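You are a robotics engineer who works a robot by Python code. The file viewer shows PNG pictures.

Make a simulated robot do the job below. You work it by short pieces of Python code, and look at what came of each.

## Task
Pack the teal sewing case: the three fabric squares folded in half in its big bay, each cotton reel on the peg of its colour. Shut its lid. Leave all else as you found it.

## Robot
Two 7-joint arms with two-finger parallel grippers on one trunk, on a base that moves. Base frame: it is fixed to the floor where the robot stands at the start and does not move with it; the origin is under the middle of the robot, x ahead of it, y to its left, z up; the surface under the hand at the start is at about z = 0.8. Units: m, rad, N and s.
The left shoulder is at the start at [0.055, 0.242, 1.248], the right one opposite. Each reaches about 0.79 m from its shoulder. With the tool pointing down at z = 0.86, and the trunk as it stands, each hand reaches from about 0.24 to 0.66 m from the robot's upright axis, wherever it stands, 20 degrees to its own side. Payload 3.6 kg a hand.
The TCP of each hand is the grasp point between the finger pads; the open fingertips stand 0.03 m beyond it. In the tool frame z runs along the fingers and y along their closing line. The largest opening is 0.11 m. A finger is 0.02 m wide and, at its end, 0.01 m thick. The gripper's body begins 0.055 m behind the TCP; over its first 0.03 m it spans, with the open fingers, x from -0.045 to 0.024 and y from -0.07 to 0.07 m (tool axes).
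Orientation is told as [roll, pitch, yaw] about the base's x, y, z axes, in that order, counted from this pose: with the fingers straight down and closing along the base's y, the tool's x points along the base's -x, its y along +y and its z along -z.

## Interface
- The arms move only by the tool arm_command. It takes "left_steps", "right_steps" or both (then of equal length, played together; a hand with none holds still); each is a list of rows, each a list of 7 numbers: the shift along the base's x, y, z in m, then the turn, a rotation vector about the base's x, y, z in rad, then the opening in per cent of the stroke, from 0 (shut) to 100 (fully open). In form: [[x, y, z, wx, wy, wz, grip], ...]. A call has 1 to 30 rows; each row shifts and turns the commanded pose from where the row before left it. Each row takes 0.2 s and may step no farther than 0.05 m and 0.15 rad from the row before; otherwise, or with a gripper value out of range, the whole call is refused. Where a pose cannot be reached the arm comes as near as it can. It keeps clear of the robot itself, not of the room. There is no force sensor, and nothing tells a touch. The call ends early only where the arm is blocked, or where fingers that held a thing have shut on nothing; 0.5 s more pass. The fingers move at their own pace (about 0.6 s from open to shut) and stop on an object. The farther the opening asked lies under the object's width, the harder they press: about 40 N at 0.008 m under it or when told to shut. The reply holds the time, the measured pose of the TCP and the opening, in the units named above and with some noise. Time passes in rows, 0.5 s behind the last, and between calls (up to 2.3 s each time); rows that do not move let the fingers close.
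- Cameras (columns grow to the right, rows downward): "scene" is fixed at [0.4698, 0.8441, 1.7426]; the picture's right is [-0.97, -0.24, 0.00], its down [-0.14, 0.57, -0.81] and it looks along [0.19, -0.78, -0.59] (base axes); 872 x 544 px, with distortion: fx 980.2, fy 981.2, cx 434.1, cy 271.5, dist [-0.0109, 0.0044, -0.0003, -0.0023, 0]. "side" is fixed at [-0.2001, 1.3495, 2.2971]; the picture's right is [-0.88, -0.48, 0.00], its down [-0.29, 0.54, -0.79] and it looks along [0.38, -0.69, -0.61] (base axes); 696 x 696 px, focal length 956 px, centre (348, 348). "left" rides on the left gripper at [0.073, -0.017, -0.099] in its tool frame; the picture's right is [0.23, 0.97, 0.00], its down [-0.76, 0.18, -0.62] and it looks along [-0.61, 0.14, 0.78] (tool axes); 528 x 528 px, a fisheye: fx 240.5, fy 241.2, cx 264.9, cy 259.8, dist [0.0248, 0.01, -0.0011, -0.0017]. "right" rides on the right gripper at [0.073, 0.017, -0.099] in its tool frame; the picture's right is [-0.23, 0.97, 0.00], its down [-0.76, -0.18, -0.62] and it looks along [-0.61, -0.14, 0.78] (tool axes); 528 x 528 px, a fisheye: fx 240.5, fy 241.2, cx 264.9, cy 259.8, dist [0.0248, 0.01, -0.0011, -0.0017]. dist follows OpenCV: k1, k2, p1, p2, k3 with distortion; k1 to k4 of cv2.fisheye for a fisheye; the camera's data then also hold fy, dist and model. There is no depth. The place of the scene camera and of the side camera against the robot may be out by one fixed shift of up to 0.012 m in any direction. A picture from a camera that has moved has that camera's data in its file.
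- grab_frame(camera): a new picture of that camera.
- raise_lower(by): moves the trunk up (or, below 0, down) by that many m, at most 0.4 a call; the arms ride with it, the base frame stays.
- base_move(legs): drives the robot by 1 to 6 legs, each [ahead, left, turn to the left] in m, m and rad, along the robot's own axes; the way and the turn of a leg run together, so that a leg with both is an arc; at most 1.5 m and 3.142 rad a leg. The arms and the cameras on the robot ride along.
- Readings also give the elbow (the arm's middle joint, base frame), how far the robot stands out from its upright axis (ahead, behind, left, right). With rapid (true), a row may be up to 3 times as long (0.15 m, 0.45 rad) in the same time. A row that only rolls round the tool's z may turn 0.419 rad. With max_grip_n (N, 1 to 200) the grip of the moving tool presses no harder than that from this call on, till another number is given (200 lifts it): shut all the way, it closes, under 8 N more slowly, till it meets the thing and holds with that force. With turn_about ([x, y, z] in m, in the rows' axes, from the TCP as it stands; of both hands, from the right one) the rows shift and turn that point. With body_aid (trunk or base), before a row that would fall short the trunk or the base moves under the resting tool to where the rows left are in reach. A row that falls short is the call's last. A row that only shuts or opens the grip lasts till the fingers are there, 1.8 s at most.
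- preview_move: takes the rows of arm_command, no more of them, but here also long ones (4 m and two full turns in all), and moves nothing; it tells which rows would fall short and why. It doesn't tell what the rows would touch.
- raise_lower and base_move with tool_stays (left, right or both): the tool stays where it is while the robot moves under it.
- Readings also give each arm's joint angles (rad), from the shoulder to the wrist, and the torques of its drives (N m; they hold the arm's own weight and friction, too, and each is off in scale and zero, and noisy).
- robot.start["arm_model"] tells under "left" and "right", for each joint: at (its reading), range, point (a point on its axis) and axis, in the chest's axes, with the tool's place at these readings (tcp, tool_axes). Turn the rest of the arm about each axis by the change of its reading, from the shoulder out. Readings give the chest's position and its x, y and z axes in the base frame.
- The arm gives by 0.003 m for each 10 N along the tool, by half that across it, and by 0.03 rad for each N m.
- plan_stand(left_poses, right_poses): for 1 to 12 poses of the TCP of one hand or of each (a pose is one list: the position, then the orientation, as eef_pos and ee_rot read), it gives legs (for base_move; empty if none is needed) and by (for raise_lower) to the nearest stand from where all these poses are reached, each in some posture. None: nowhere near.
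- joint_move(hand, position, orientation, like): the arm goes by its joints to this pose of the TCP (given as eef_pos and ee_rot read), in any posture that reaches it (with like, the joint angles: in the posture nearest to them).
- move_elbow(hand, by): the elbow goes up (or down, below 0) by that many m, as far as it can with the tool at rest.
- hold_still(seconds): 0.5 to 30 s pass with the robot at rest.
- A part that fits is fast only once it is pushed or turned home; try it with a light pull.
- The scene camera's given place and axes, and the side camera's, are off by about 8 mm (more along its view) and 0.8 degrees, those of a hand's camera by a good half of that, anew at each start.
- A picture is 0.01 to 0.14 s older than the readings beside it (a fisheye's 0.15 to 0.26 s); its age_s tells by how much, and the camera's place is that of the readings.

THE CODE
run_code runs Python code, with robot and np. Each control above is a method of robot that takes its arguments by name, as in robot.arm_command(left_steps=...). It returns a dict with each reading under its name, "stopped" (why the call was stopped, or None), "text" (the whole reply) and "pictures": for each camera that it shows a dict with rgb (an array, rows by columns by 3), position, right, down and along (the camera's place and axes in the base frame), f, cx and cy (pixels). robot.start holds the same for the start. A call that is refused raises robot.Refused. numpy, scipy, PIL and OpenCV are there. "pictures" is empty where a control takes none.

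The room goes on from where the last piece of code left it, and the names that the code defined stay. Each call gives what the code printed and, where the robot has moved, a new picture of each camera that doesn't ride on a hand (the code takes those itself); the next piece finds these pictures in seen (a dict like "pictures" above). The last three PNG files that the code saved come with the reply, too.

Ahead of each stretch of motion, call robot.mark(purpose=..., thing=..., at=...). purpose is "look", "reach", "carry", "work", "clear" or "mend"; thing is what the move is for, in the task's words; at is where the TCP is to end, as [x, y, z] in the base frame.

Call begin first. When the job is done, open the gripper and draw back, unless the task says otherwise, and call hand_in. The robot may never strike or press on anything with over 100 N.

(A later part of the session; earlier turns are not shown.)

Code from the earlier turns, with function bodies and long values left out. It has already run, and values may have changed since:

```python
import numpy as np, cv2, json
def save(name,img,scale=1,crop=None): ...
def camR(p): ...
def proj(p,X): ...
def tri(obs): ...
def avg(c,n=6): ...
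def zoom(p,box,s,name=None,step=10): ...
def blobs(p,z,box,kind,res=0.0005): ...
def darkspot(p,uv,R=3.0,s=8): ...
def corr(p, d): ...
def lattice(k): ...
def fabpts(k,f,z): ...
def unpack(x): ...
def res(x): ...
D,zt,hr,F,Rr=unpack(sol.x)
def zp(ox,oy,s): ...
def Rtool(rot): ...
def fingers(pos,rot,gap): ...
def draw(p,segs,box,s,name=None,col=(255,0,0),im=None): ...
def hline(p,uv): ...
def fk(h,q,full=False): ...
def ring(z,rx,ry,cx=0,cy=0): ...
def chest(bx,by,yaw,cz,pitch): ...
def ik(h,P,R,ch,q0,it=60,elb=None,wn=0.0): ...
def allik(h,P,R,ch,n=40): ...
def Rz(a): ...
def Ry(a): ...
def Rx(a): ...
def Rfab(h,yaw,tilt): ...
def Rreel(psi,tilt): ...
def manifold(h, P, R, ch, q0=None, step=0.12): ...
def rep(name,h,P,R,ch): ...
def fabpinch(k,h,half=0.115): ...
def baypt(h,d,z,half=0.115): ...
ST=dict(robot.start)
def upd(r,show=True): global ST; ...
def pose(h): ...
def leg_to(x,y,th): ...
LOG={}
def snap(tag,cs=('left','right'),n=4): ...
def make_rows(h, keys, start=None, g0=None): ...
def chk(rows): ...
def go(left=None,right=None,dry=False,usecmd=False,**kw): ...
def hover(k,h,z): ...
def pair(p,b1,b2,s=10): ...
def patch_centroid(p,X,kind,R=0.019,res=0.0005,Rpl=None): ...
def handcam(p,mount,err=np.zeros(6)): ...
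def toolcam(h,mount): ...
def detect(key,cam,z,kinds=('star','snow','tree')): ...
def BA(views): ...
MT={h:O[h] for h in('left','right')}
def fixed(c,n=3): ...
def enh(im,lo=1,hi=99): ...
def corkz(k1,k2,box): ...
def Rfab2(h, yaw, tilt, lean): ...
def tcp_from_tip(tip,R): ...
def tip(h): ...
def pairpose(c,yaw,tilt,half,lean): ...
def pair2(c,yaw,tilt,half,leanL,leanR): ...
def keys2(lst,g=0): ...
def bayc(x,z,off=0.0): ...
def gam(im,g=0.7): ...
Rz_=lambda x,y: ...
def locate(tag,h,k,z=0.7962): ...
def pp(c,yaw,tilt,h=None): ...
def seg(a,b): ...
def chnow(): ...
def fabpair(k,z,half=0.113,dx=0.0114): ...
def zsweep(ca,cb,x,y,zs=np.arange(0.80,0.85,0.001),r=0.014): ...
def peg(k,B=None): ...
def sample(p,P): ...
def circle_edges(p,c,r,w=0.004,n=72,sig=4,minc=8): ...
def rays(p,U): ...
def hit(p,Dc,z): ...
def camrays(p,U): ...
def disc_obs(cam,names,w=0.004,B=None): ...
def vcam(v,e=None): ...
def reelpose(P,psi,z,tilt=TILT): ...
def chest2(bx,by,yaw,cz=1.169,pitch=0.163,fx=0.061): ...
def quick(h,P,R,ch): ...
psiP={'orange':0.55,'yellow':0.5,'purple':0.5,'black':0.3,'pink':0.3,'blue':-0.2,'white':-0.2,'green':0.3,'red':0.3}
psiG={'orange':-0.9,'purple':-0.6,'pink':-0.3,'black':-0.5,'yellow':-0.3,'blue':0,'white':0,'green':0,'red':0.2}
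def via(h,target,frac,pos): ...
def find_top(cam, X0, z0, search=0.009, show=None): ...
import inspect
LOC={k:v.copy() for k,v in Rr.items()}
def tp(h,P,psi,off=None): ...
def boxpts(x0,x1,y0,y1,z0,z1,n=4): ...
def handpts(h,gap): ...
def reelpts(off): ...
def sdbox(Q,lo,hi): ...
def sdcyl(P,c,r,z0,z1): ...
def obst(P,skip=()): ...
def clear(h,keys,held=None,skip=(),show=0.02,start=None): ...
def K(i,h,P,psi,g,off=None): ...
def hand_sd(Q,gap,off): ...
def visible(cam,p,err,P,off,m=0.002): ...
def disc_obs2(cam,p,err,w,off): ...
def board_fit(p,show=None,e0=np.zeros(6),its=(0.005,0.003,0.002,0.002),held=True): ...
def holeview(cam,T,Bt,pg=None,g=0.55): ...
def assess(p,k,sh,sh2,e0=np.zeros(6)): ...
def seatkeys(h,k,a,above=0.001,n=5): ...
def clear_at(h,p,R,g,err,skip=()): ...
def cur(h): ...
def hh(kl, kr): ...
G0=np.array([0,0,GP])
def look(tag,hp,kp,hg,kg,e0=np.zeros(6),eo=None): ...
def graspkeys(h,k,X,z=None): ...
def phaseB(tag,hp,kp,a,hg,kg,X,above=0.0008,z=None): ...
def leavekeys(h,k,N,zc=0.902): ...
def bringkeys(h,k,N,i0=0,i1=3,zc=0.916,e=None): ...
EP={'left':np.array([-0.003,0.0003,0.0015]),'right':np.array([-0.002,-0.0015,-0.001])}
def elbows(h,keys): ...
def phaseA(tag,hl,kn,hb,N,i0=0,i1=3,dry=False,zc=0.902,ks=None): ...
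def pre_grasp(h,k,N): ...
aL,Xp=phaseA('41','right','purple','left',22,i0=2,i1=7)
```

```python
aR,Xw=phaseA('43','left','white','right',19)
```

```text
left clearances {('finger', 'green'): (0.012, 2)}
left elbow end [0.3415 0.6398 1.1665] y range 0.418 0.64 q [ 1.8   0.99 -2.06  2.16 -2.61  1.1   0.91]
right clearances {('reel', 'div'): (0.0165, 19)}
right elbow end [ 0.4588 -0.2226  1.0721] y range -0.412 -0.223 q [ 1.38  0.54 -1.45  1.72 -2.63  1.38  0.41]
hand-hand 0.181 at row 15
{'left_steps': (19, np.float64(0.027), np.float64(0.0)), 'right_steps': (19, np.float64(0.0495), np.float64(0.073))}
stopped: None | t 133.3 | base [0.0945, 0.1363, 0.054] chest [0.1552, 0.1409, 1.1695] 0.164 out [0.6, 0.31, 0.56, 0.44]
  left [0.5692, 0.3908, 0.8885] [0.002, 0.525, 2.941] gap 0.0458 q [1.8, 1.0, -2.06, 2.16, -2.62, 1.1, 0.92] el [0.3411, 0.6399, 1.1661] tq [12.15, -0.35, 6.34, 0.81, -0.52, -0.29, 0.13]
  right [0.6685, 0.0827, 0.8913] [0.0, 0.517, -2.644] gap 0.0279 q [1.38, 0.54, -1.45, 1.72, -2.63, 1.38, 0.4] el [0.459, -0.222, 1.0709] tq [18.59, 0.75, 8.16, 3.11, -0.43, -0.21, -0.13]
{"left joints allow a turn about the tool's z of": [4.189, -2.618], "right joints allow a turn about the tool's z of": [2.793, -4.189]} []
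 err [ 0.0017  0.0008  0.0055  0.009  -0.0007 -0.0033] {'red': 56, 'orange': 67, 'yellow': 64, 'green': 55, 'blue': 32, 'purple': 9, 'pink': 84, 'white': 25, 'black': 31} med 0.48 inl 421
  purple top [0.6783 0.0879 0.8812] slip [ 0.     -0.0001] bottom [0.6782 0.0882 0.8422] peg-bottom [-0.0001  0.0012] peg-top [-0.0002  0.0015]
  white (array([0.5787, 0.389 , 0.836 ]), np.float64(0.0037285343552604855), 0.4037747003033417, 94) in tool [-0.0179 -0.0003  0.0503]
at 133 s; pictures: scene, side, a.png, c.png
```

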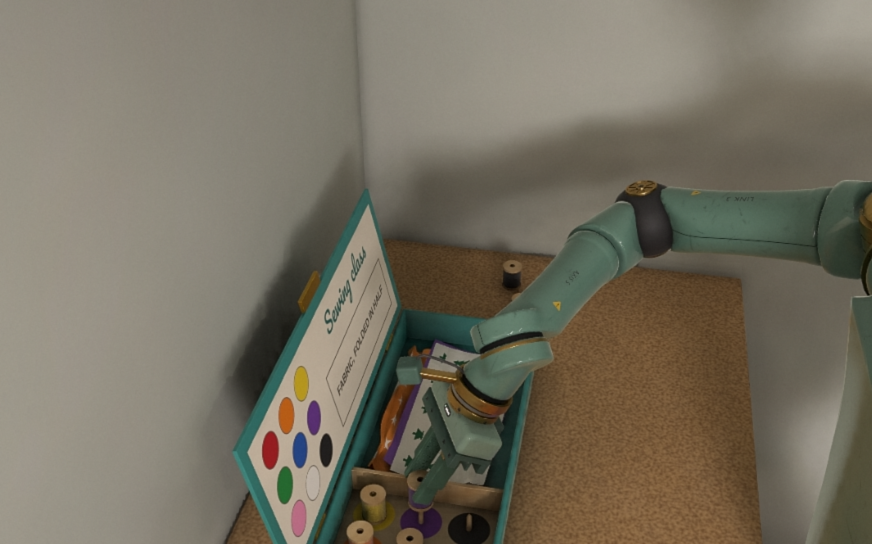

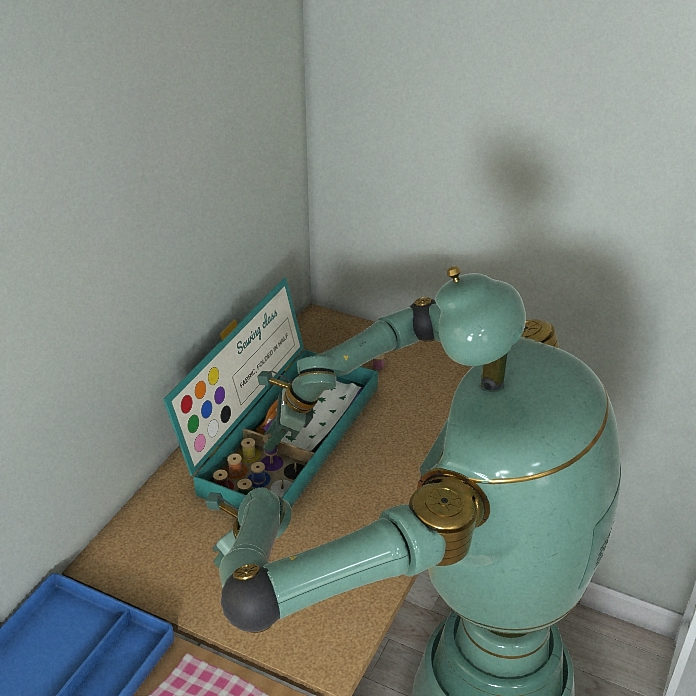

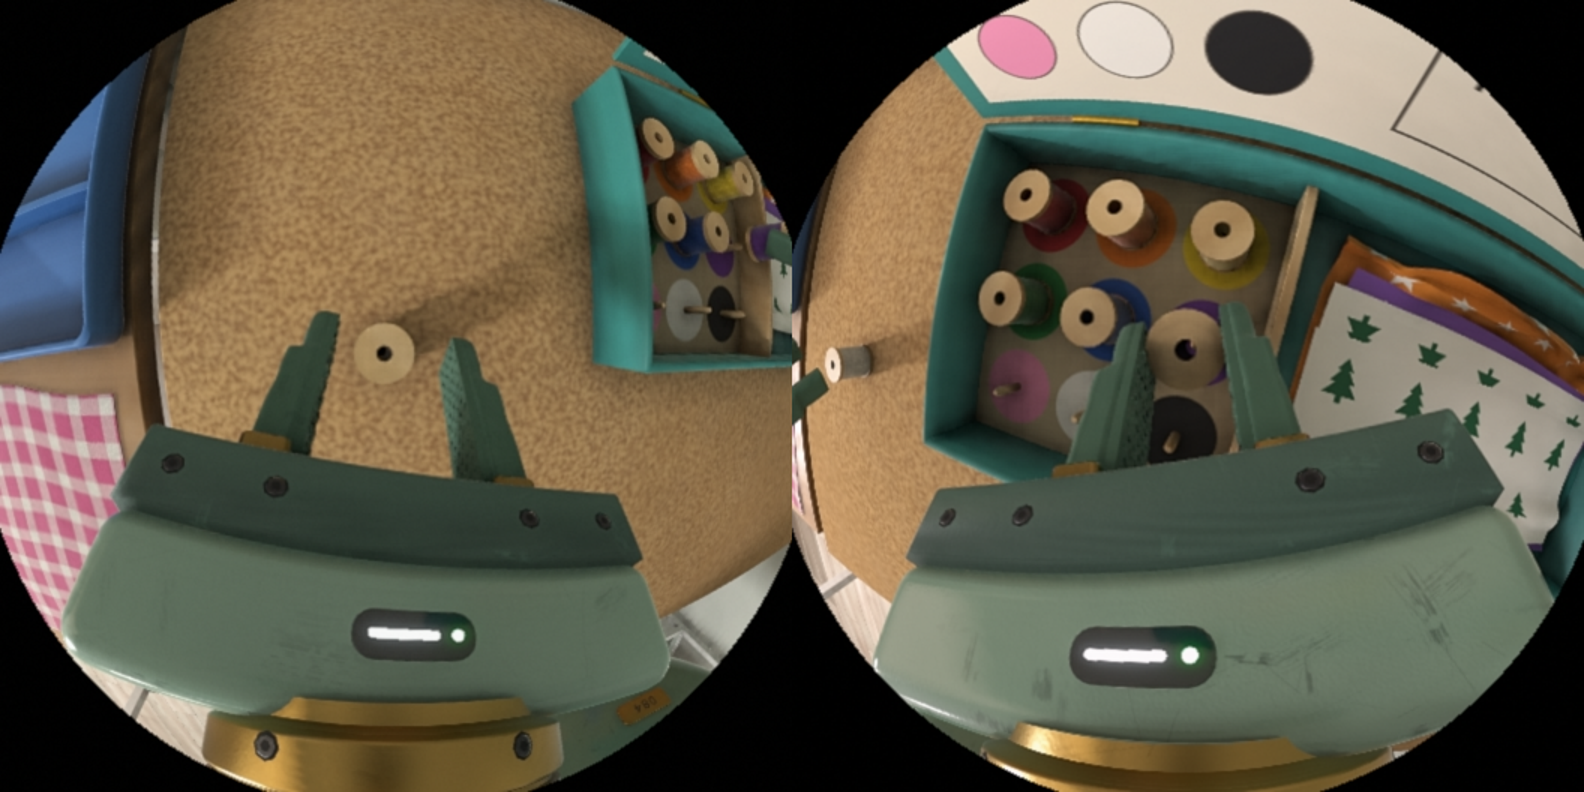

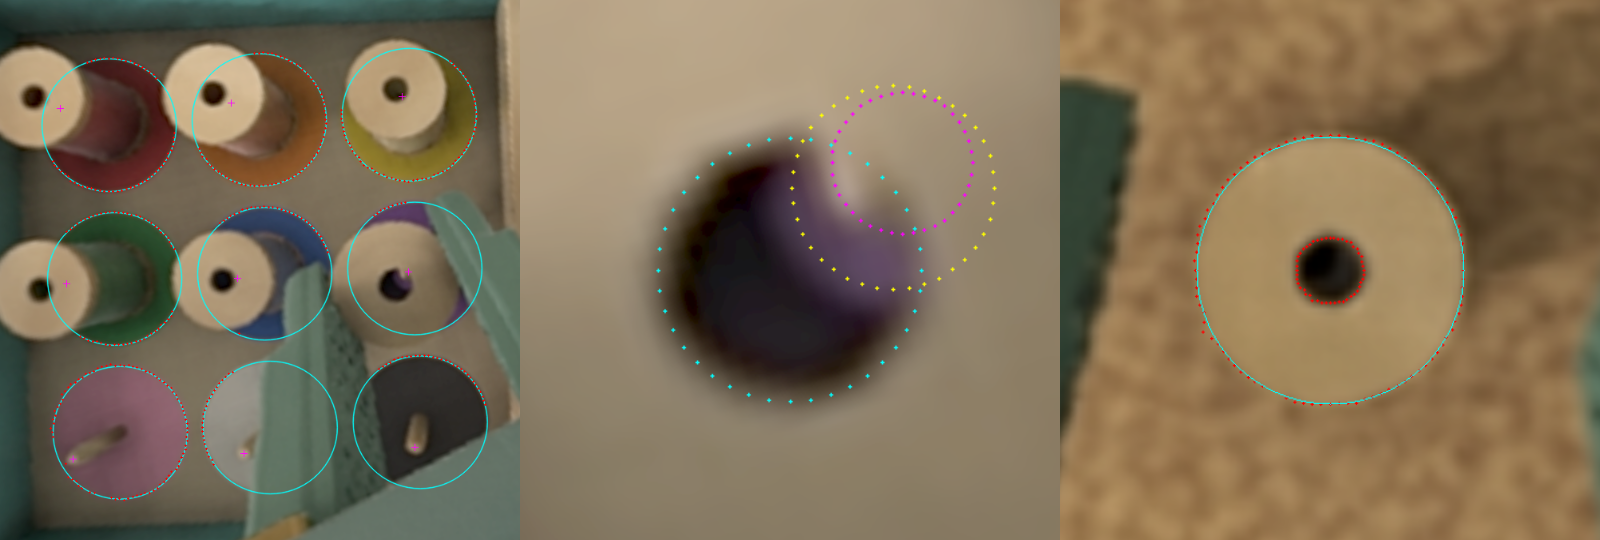

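```python
aR2,Xw2=look('43b','right','purple','left','white',aR[0])
print([LOG[t,c].get('age_s') for t in('43','43b') for c in('left','right')], robot.grab_frame(camera='right').get('clock'))
```

```text
err [ 0.0017  0.0008  0.0054  0.01   -0.0004 -0.0035] {'red': 56, 'orange': 67, 'yellow': 64, 'green': 55, 'blue': 32, 'purple': 9, 'pink': 86, 'white': 25, 'black': 31} med 0.49 inl 422
  purple top [0.6783 0.0878 0.8811] slip [ 0.     -0.0001] bottom [0.6783 0.0882 0.8421] peg-bottom [-0.0001  0.0012] peg-top [-0.0002  0.0015]
  white (array([0.5787, 0.389 , 0.836 ]), np.float64(0.003731894305591948), 0.46256262304072293, 94) in tool [-0.0179 -0.0003  0.0503]
[0.192, 0.235, 0.192, 0.235] None
at 133 s; pictures: a.png, c.png
```

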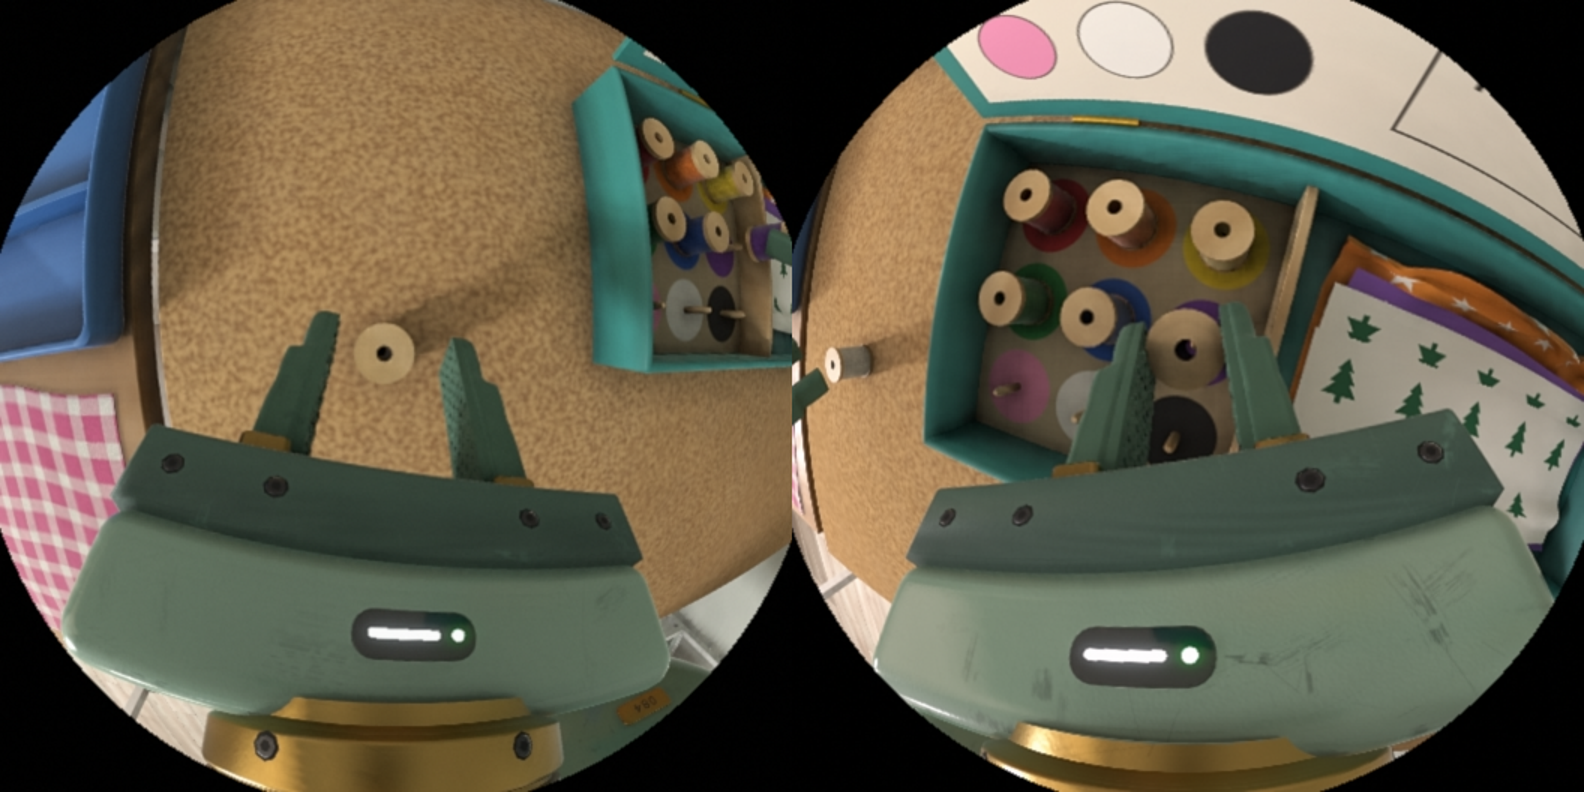

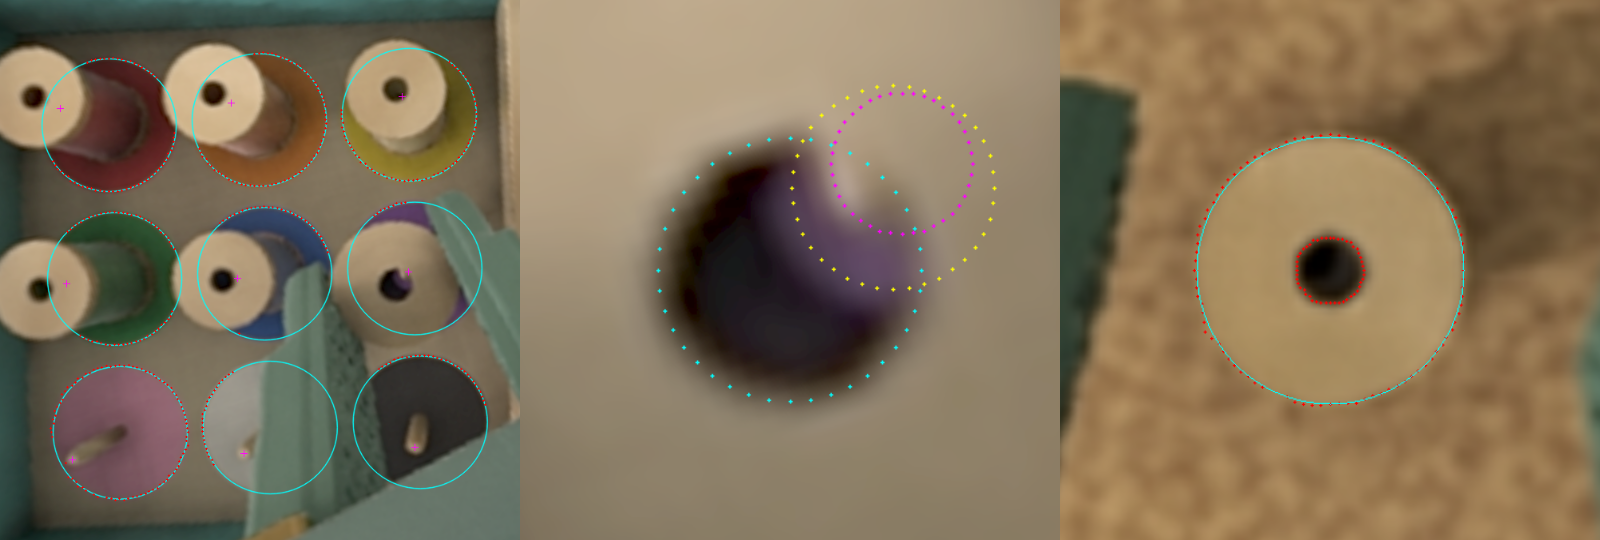

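```python
def lagfix(a,d): return (np.r_[a[0][:3]+d,a[0][3:]],a[1],a[2]+d,a[3]+d)
bR=phaseB('44','right','purple',lagfix(aR,np.array([0.0001,0.0008,-0.0037])),'left','white',Xw,above=0.0005,z=0.8345)
```

```text
{('finger', 'div'): 0.0063, ('finger', 'blue'): 0.0103}
left clearances {}
{'left_steps': (7, np.float64(0.0129), np.float64(0.0)), 'right_steps': (7, np.float64(0.0095), np.float64(0.0))}
stopped: None | t 135.6 | base [0.0945, 0.1363, 0.054] chest [0.1553, 0.1408, 1.1695] 0.164 out [0.6, 0.31, 0.56, 0.44]
  left [0.5693, 0.3907, 0.8507] [0.002, 0.522, 2.941] gap 0.029 q [1.69, 0.96, -2.06, 2.1, -2.71, 1.05, 0.97] el [0.3471, 0.6349, 1.144] tq [13.26, 0.46, 5.91, 1.63, -0.37, -0.26, 0.05]
  right [0.6674, 0.083, 0.8556] [0.0, 0.515, -2.644] gap 0.0279 q [1.31, 0.52, -1.46, 1.67, -2.68, 1.32, 0.42] el [0.453, -0.218, 1.0519] tq [19.05, 1.07, 8.2, 3.39, -0.36, -0.22, -0.18]
{"left joints allow a turn about the tool's z of": [4.363, -2.618], "right joints allow a turn about the tool's z of": [2.793, -4.363]} []
 err [ 0.0019  0.0021  0.0013  0.0094 -0.0013  0.0038] {'red': 51, 'orange': 68, 'yellow': 63, 'green': 48, 'blue': 40, 'purple': 32, 'pink': 89, 'white': 44, 'black': 20} med 0.33 inl 449
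  purple top [0.6773 0.0895 0.8413] slip [-0. -0.] bottom [0.6772 0.0898 0.8023] peg-bottom [ 0.0009 -0.0005] peg-top [ 0.0008 -0.0002]
  white (array([0.5789, 0.3885, 0.8363]), np.float64(0.0038828631291317195), 0.5424566725025816, 57) in tool [0.0014 0.0002 0.0174]
at 136 s; pictures: scene, side, a.png, c.png
```

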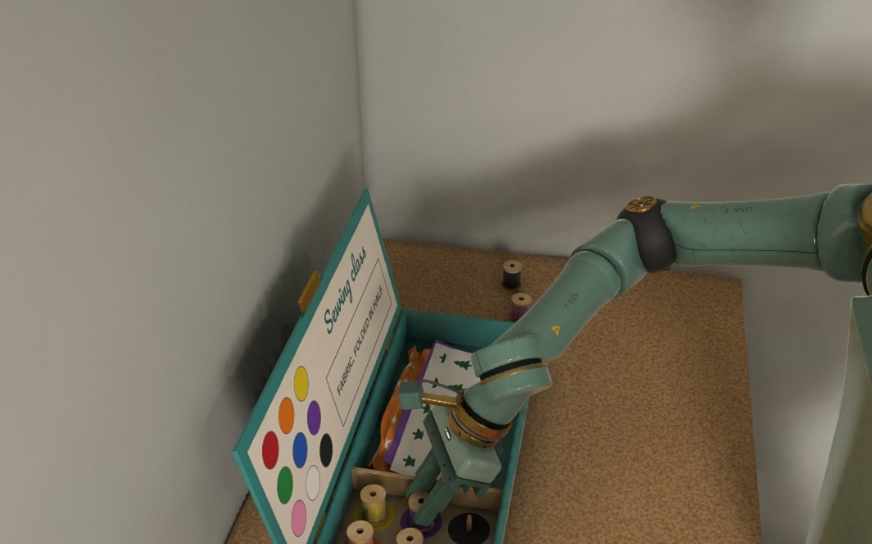

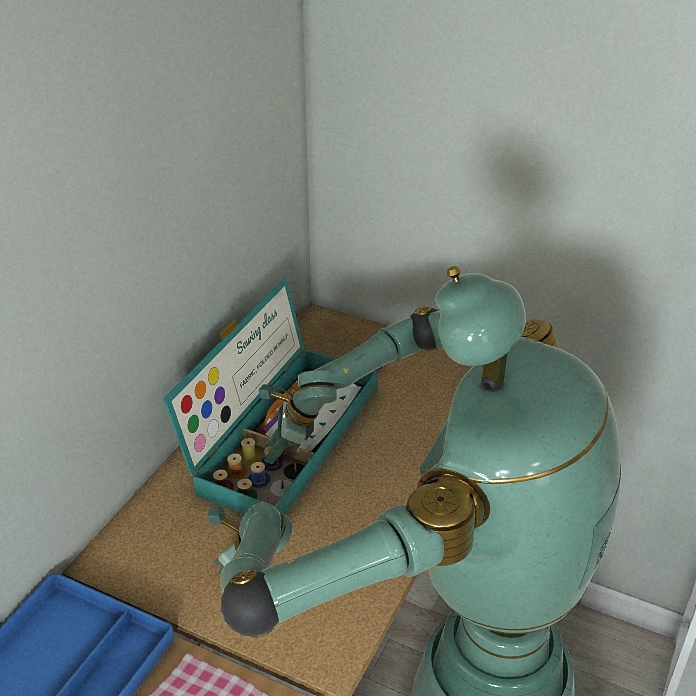

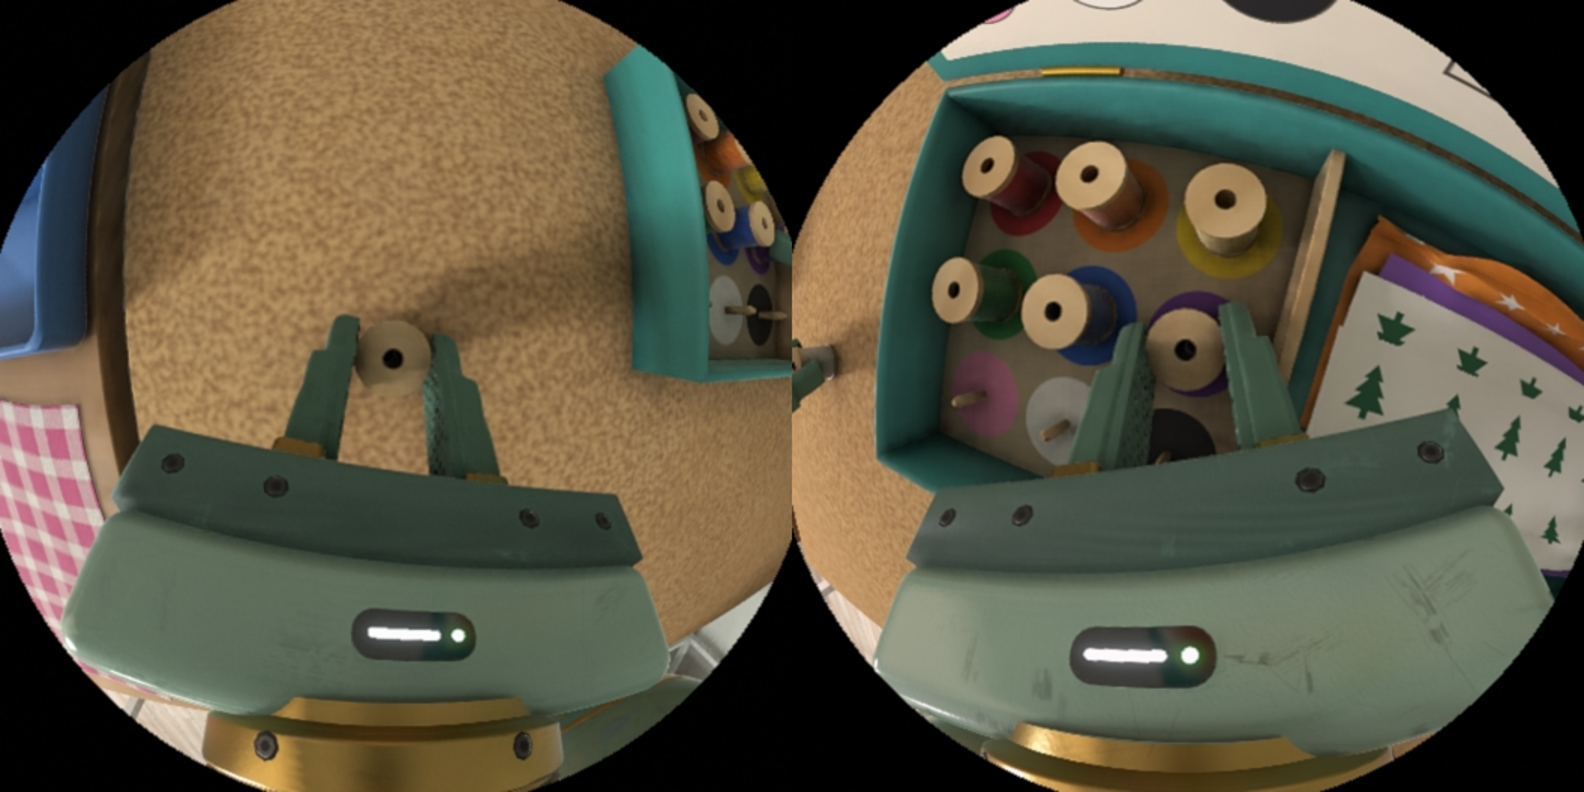

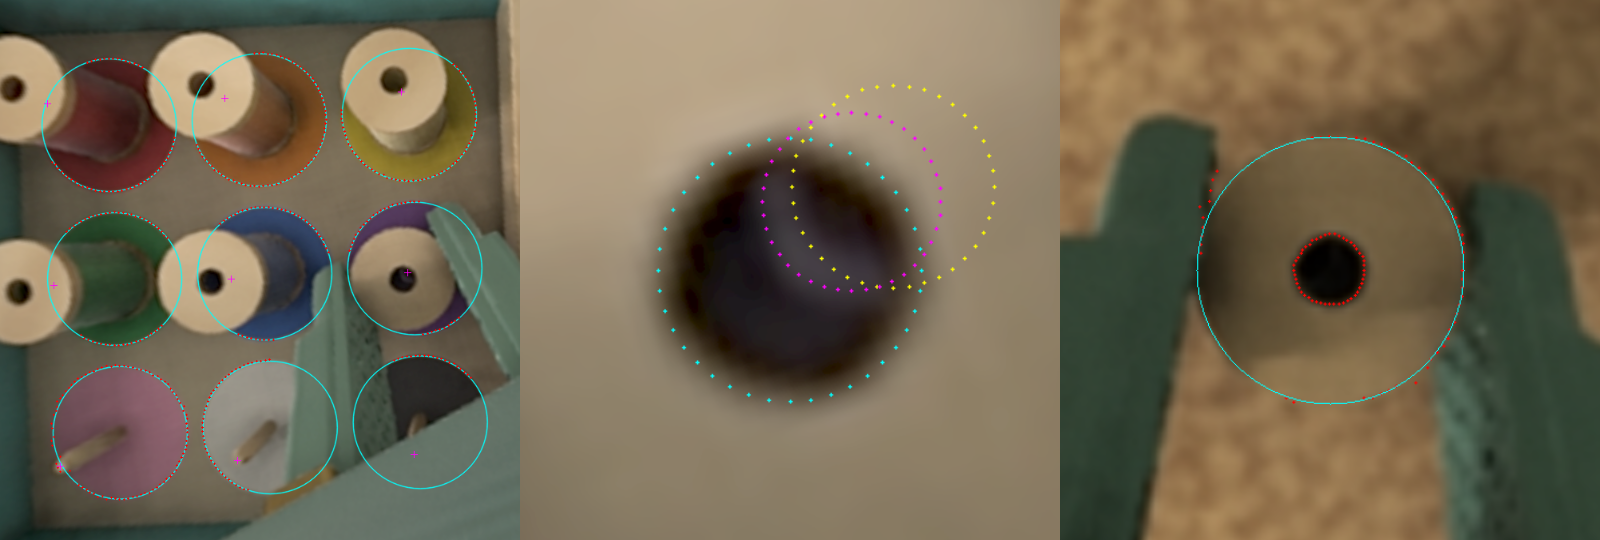

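```python
LOC['purple']=peg('purple')+[0,0,0.039]
ps_,pd_=snap('45',('scene','side'),n=16)
a=zoom(dict(ps_,rgb=gam(ps_['rgb'])),(280,250,350,330),10);b=zoom(dict(pd_,rgb=gam(pd_['rgb'])),(200,300,260,360),13.34)
save('a.png',np.hstack([a[:800],b[:800]]))
print(sorted(LOG.keys(),key=str))
```

```text
[('0', 'left'), ('0', 'right'), ('0', 'scene'), ('0', 'side'), ('1', 'left'), ('1', 'right'), ('1', 'scene'), ('1', 'side'), ('10', 'left'), ('10', 'right'), ('10', 'side'), ('11', 'left'), ('11', 'right'), ('11', 'scene'), ('11', 'side'), ('12', 'left'), ('12', 'right'), ('12', 'scene'), ('12', 'side'), ('13', 'left'), ('13', 'right'), ('13', 'scene'), ('13', 'side'), ('14', 'left'), ('14', 'right'), ('14', 'scene'), ('14', 'side'), ('15', 'left'), ('15', 'right'), ('16', 'left'), ('16', 'right'), ('16', 'scene'), ('16', 'side'), ('17', 'left'), ('17', 'right'), ('18', 'left'), ('18', 'right'), ('19', 'left'), ('19', 'right'), ('19', 'scene'), ('19', 'side'), ('2', 'left'), ('2', 'right'), ('2', 'side'), ('20', 'left'), ('20', 'right'), ('20', 'scene'), ('20', 'side'), ('21', 'left'), ('21', 'right'), ('21', 'scene'), ('21', 'side'), ('22', 'left'), ('22', 'right'), ('23', 'left'), ('23', 'right'), ('24', 'left'), ('24', 'right'), ('25', 'left'), ('25', 'right'), ('25', 'scene'), ('25', 'side'), ('26', 'left'), ('26', 'right'), ('26', 'scene'), ('26', 'side'), ('27', 'left'), ('27', 'right'), ('27', 'scene'), ('27', 'side'), ('28', 'left'), ('28', 'right'), ('28', 'scene'), ('28', 'side'), ('3', 'left'), ('3', 'right'), ('30', 'left'), ('30', 'right'), ('31', 'left'), ('31', 'right'), ('31', 'scene'), ('32', 'left'), ('32', 'right'), ('33', 'left'), ('33', 'right'), ('34', 'left'), ('34', 'right'), ('35', 'left'), ('35', 'right'), ('36', 'left'), ('36', 'right'), ('37', 'left'),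 ('37', 'right'), ('38', 'left'), ('38', 'right'), ('39', 'left'), ('39', 'right'), ('4', 'left'), ('4', 'right'), ('4', 'side'), ('40', 'left'), ('40', 'right'), ('41', 'left'), ('41', 'right'), ('42', 'left'), ('42', 'right'), ('43', 'left'), ('43', 'right'), ('43b', 'left'), ('43b', 'right'), ('44', 'left'), ('44', 'right'), ('45', 'scene'), ('45', 'side'), ('5', 'left'), ('5', 'right'), ('5', 'side'), ('5b', 'left'), ('5b', 'right'), ('5b', 'side'), ('6', 'right'), ('7', 'right'), ('7b', 'left'), ('7b', 'right'), ('7b', 'side'), ('8', 'left'), ('8', 'right'), ('8', 'side'), ('8b', 'right'), ('8b', 'side'), ('9', 'left'), ('9', 'right'), ('9', 'side')]
at 136 s; pictures: a.png
```

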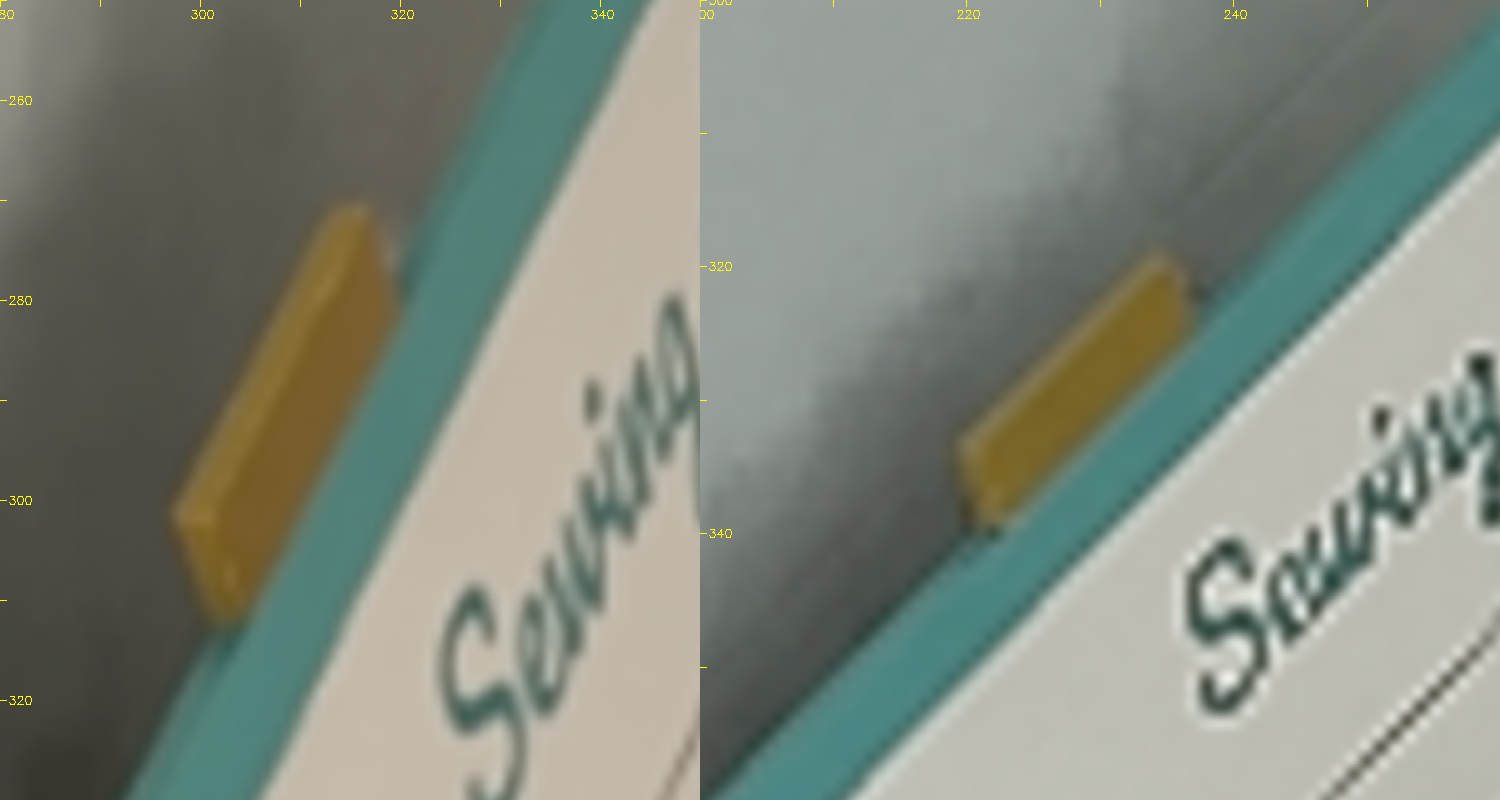

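```python
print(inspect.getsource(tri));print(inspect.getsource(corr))
cs=corr(ps_,D['scene']);cd=corr(pd_,D['side'])
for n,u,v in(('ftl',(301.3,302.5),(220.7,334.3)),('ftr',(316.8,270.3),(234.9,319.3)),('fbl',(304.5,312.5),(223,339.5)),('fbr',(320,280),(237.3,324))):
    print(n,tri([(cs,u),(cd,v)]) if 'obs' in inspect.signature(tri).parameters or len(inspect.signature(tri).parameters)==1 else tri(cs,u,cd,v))
for key,p in LOG.items():
    if key[1] in('left','right') and 'tcp' in p:
        c=handcam(p,MT[key[1]]);u=proj(c,[0.835,0,1.062])[0]
        if np.hypot(u[0]-265,u[1]-260)<255: print(key,u.round(),c['position'])
```

```text
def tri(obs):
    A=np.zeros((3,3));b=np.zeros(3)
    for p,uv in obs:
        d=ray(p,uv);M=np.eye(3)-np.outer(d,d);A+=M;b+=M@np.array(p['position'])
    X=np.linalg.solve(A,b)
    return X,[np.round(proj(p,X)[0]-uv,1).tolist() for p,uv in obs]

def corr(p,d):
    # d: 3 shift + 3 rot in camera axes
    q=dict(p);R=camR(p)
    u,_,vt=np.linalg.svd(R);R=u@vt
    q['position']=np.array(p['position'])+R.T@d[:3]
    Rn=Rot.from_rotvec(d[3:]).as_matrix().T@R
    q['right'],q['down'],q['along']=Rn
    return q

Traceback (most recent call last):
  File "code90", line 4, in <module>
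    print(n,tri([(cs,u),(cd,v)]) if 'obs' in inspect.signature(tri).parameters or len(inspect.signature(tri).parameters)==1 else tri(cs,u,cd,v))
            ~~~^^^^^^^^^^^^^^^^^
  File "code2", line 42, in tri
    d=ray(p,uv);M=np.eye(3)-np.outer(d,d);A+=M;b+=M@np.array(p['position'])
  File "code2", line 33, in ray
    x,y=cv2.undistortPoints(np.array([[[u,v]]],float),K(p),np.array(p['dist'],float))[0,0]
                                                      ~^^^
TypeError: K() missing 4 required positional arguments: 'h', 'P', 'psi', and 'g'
at 136 s; pictures: none, as the robot has not moved
```

```python
def ray(p,uv):
    if p.get('model')=='fisheye':
        d=rays(p,[uv])[0];return d/np.linalg.norm(d)
    u,v=uv;fx=p['f'];fy=p.get('fy',fx);x=(u-p['cx'])/fx;y=(v-p['cy'])/fy
    if p.get('model')=='radial':
        x,y=cv2.undistortPoints(np.array([[[u,v]]],float),np.array([[fx,0,p['cx']],[0,fy,p['cy']],[0,0,1.]]),np.array(p['dist'],float))[0,0]
    d=camR(p).T@np.array([x,y,1.]);return d/np.linalg.norm(d)
for n,u,v in(('ftl',(301.3,302.5),(220.7,334.3)),('ftr',(316.8,270.3),(234.9,319.3)),('fbl',(304.5,312.5),(223,339.5)),('fbr',(320,280),(237.3,324))):
    print(n,tri([(cs,u),(cd,v)]))
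for key,p in LOG.items():
    if key[1] in('left','right') and 'tcp' in p:
        c=handcam(p,MT[key[1]]);u=proj(c,[0.835,0,1.062])[0]
        if np.hypot(u[0]-265,u[1]-260)<262: print(key,u.round(),c['position'])
g=dict(ps_,rgb=gam(ps_['rgb']));g2=dict(pd_,rgb=gam(pd_['rgb']))
save('a.png',np.hstack([zoom(g,(225,435,265,475),12),zoom(g,(350,180,390,220),12),zoom(g,(380,290,420,330),12)]))
save('b.png',np.hstack([zoom(g2,(152,380,182,410),16),zoom(g2,(272,270,302,300),16),zoom(g2,(182,460,212,490),16)]))
```

```text
ftl (array([0.8262, 0.0335, 1.0665]), [[-0.0, -0.3], [-0.0, 0.2]])
ftr (array([ 0.8273, -0.0233,  1.0702]), [[0.0, 0.0], [-0.0, -0.0]])
fbl (array([0.8262, 0.0273, 1.048 ]), [[-0.1, -0.6], [-0.0, 0.3]])
fbr (array([ 0.8275, -0.0306,  1.0518]), [[-0.1, -0.6], [-0.0, 0.3]])
('0', 'left') [133. 391.] [0.2904 0.1707 1.2157]
('0', 'right') [399. 387.] [ 0.2997 -0.1722  1.2265]
('1', 'right') [300. 430.] [ 0.416  -0.0201  1.1471]
('2', 'left') [284. 284.] [0.4295 0.4156 0.9726]
('3', 'left') [387. 402.] [0.4283 0.4158 0.9313]
('4', 'left') [381. 396.] [0.4281 0.4155 0.9318]
('5', 'left') [272. 269.] [0.4276 0.4161 0.9725]
('5b', 'left') [272. 269.] [0.4276 0.4161 0.9725]
('7b', 'left') [272. 268.] [0.4281 0.4155 0.9731]
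('8', 'left') [153. 101.] [0.4286 0.4103 1.0261]
('9', 'left') [153. 101.] [0.4286 0.4104 1.026 ]
('13', 'right') [342. 207.] [ 0.7143 -0.1156  0.9447]
('16', 'left') [ 12. 203.] [0.4399 0.1179 0.9318]
('17', 'left') [ 23. 203.] [0.4538 0.1186 0.9356]
('18', 'left') [ 19. 203.] [0.454  0.117  0.9355]
('19', 'left') [ 36. 207.] [ 0.7088 -0.0597  1.0866]
('20', 'right') [480. 130.] [ 0.6192 -0.1467  0.9484]
('21', 'right') [346. 205.] [ 0.6531 -0.1434  0.9881]
('22', 'right') [394. 185.] [ 0.4668 -0.2621  0.9588]
('23', 'right') [294. 245.] [ 0.4665 -0.2637  0.9254]
('24', 'right') [290. 247.] [ 0.4673 -0.264   0.9262]
('25', 'left') [ 46. 193.] [ 0.7049 -0.0572  1.0947]
('28', 'right') [479. 116.] [ 0.6281 -0.1422  1.0048]
('36', 'right') [380. 243.] [0.7445 0.1335 0.97  ]
('39', 'right') [423. 172.] [0.7456 0.077  1.0064]
('44', 'right') [293. 232.] [0.6867 0.0742 0.9713]
at 136 s; pictures: a.png, b.png
```

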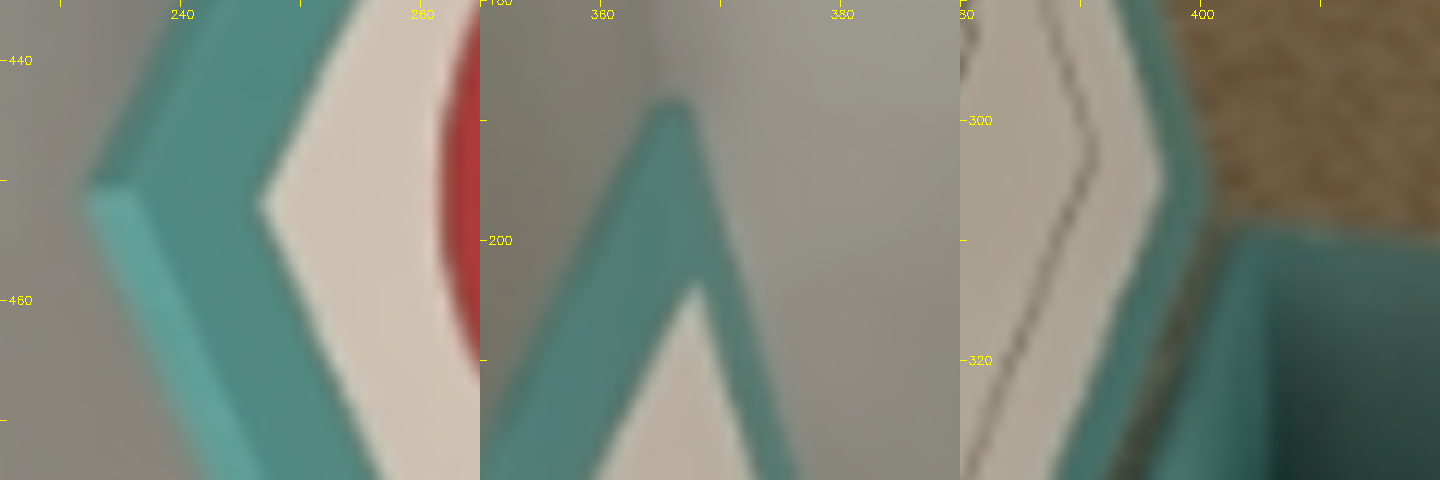

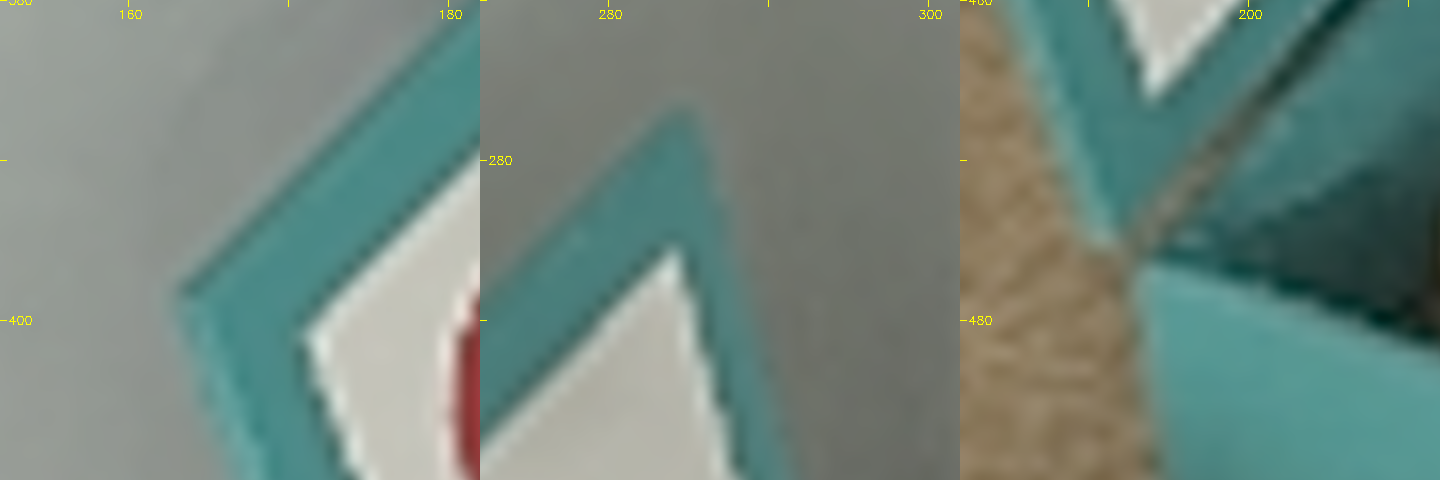

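```python
EP['right']=np.array([-0.0017,-0.0021,-0.001])
pre_grasp('right','pink',20)
phaseA('46','right','pink','left',20,i0=0,i1=5,dry=True)
def plan_place(h,k,psi,q):
    H=peg(k)+EP[h];H[2]=0.8412;t=tp(h,H,psi,G0-[0,0,0.002]);q,e,el=ik(h,*t,chnow(),q);print(h,k,psi,q.round(2),round(e,4),el)
for k in('pink','black'):
    for psi in(0.0,0.15,0.3,0.4): plan_place('right',k,psi,np.array(ST['right_joint angles']))
for psi in(-0.3,-0.2,0): plan_place('left','white',psi,np.array([1.64,0.15,-1.91,1.47,-2.5,1.2,1.01]))
```

```text
right elbow end [ 0.2657 -0.4005  1.129 ] y range -0.404 -0.218 q [ 1.13  1.42 -1.38  1.76 -2.34  0.88  0.49]
every row is in reach
right clearances {('finger', 'div'): (0.0047, 2), ('finger', 'blue'): (0.0119, 3)}
right elbow end [ 0.2571 -0.4039  1.1406] y range -0.404 -0.218 q [ 1.18  1.47 -1.34  1.81 -2.3   0.98  0.42]
left clearances {('reel', 'front'): (0.0157, 19)}
left elbow end [0.4709 0.4352 1.1539] y range 0.435 0.639 q [ 1.73  0.2  -1.91  1.77 -2.59  1.37  1.14]
hand-hand 0.194 at row 4
{'left_steps': (20, np.float64(0.0251), np.float64(0.0)), 'right_steps': (20, np.float64(0.0451), np.float64(0.053))}
PREVIEW: every row is in reach
right pink 0.0 [ 1.63  0.05 -1.93  1.58 -2.68  1.53  1.35] 0.0 [ 0.4961 -0.0721  1.1245]
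right pink 0.15 [ 1.58  0.12 -1.87  1.63 -2.73  1.49  1.2 ] 0.0 [ 0.495  -0.0922  1.1107]
right pink 0.3 [ 1.59  0.16 -1.87  1.66 -2.69  1.38  1.1 ] 0.0 [ 0.4955 -0.1062  1.1132]
right pink 0.4 [ 1.47  0.22 -1.72  1.68 -2.78  1.44  0.88] 0.0 [ 0.4868 -0.1239  1.0795]
right black 0.0 [ 1.73  0.37 -2.05  1.87 -2.69  1.41  1.42] 0.0 [ 0.4912 -0.1722  1.1514]
right black 0.15 [ 1.61  0.46 -1.9   1.9  -2.77  1.42  1.18] 0.0 [ 0.4801 -0.1997  1.1203]
right black 0.3 [ 1.45  0.54 -1.71  1.91 -2.82  1.43  0.9 ] 0.0 [ 0.4629 -0.2222  1.0835]
right black 0.4 [ 1.45  0.57 -1.71  1.91 -2.77  1.35  0.81] 0.0 [ 0.4597 -0.2301  1.0848]
left white -0.3 [ 1.66  0.21 -1.96  1.72 -2.61  1.24  1.11] 0.0 [0.4689 0.4375 1.1331]
left white -0.2 [ 1.66  0.18 -1.96  1.71 -2.64  1.31  1.19] 0.0 [0.4705 0.4281 1.1334]
left white 0 [ 1.66  0.12 -1.96  1.66 -2.66  1.44  1.33] 0.0 [0.4727 0.4085 1.133 ]
at 136 s; pictures: scene, side
```

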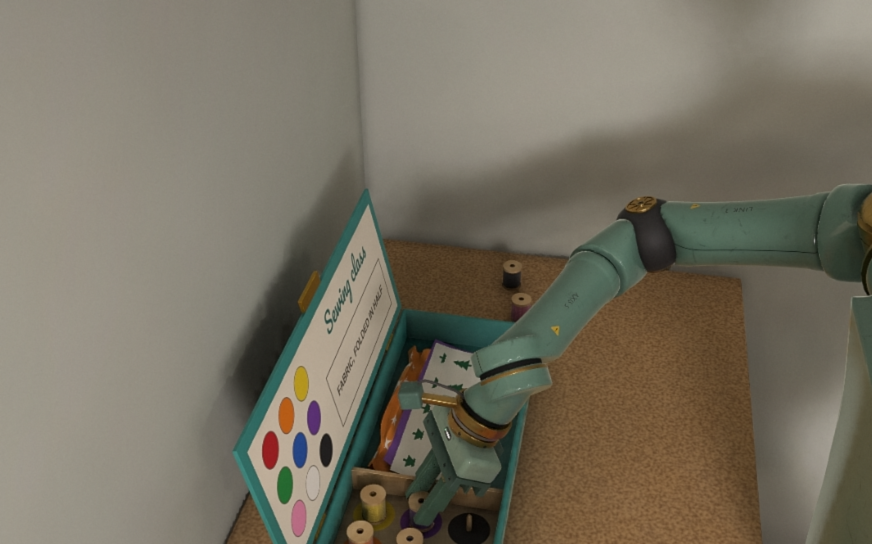

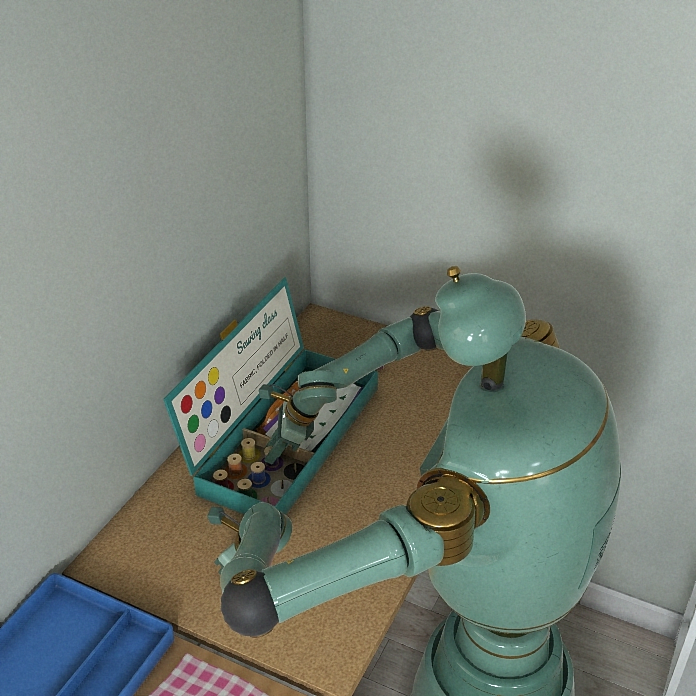

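```python
for h,k,pss in(('left','white',(-0.2,-0.1,0.03)),('right','pink',(0.2,0.3,0.4)),('right','black',(0.1,0.3,0.4))):
    for psi in pss:
        H=peg(k);H[2]=0.8422;print(k,psi,clear_at(h,*tp(h,H,psi,np.array([0.001,0,0.0172])),31,np.zeros(6)))
psiP['white']=-0.1
aL,Xk=phaseA('46','right','pink','left',20,i0=0,i1=5)
```

```text
white -0.2 {('finger', 'front'): 0.0047}
white -0.1 {('finger', 'front'): 0.0072}
white 0.03 {('finger', 'front'): 0.0109}
pink 0.2 {('finger', 'front'): 0.0064, ('finger', 'leftw'): 0.0015}
pink 0.3 {('finger', 'front'): 0.0042, ('finger', 'leftw'): 0.0022}
pink 0.4 {('finger', 'front'): 0.0028, ('finger', 'leftw'): 0.0016}
black 0.1 {('finger', 'front'): 0.0092, ('finger', 'div'): 0.0059}
black 0.3 {('finger', 'front'): 0.0042, ('finger', 'div'): 0.0054}
black 0.4 {('finger', 'front'): 0.0028, ('finger', 'div'): 0.0055}
right clearances {('finger', 'div'): (0.0047, 2), ('finger', 'blue'): (0.0119, 3)}
right elbow end [ 0.2571 -0.4039  1.1406] y range -0.404 -0.218 q [ 1.18  1.47 -1.34  1.81 -2.3   0.98  0.42]
left clearances {('reel', 'front'): (0.0157, 19)}
left elbow end [0.4724 0.4255 1.1536] y range 0.425 0.639 q [ 1.72  0.17 -1.91  1.75 -2.61  1.44  1.21]
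hand-hand 0.193 at row 4
{'left_steps': (20, np.float64(0.0252), np.float64(0.009)), 'right_steps': (20, np.float64(0.0451), np.float64(0.053))}
stopped: None | t 140.7 | base [0.0945, 0.1363, 0.054] chest [0.1546, 0.1405, 1.1712] 0.162 out [0.54, 0.31, 0.33, 0.61]
  left [0.6046, 0.1447, 0.8922] [-0.003, 0.52, 3.035] gap 0.029 q [1.72, 0.17, -1.91, 1.74, -2.61, 1.44, 1.21] el [0.4719, 0.4248, 1.1551] tq [16.88, 0.37, 7.04, 0.67, -0.42, -0.26, 0.0]
  right [0.6153, -0.3307, 0.8886] [0.003, 0.52, 3.046] gap 0.046 q [1.15, 1.46, -1.31, 1.81, -2.3, 0.99, 0.41] el [0.2569, -0.404, 1.1409] tq [10.39, 5.3, 8.67, 1.32, -0.14, -0.29, -0.22]
{"left joints allow a turn about the tool's z of": [4.887, -1.92], "right joints allow a turn about the tool's z of": [2.618, -3.316]} []
 err [ 0.0022 -0.0005 -0.0015  0.0023  0.0027 -0.    ] {'red': 70, 'orange': 69, 'yellow': 68, 'green': 65, 'blue': 66, 'purple': 67, 'pink': 61, 'white': 20, 'black': 52} med 0.42 inl 538
  white top [0.6166 0.1431 0.8763] slip [0. 0.] bottom [0.6165 0.1433 0.8373] peg-bottom [0.0012 0.0004] peg-top [0.0011 0.0006]
  pink (array([ 0.625 , -0.3313,  0.8358]), np.float64(0.0038205717070504642), 0.4495086586101677, 96) in tool [-0.0178 -0.0005  0.0506]
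at 141 s; pictures: scene, side, a.png, c.png
```

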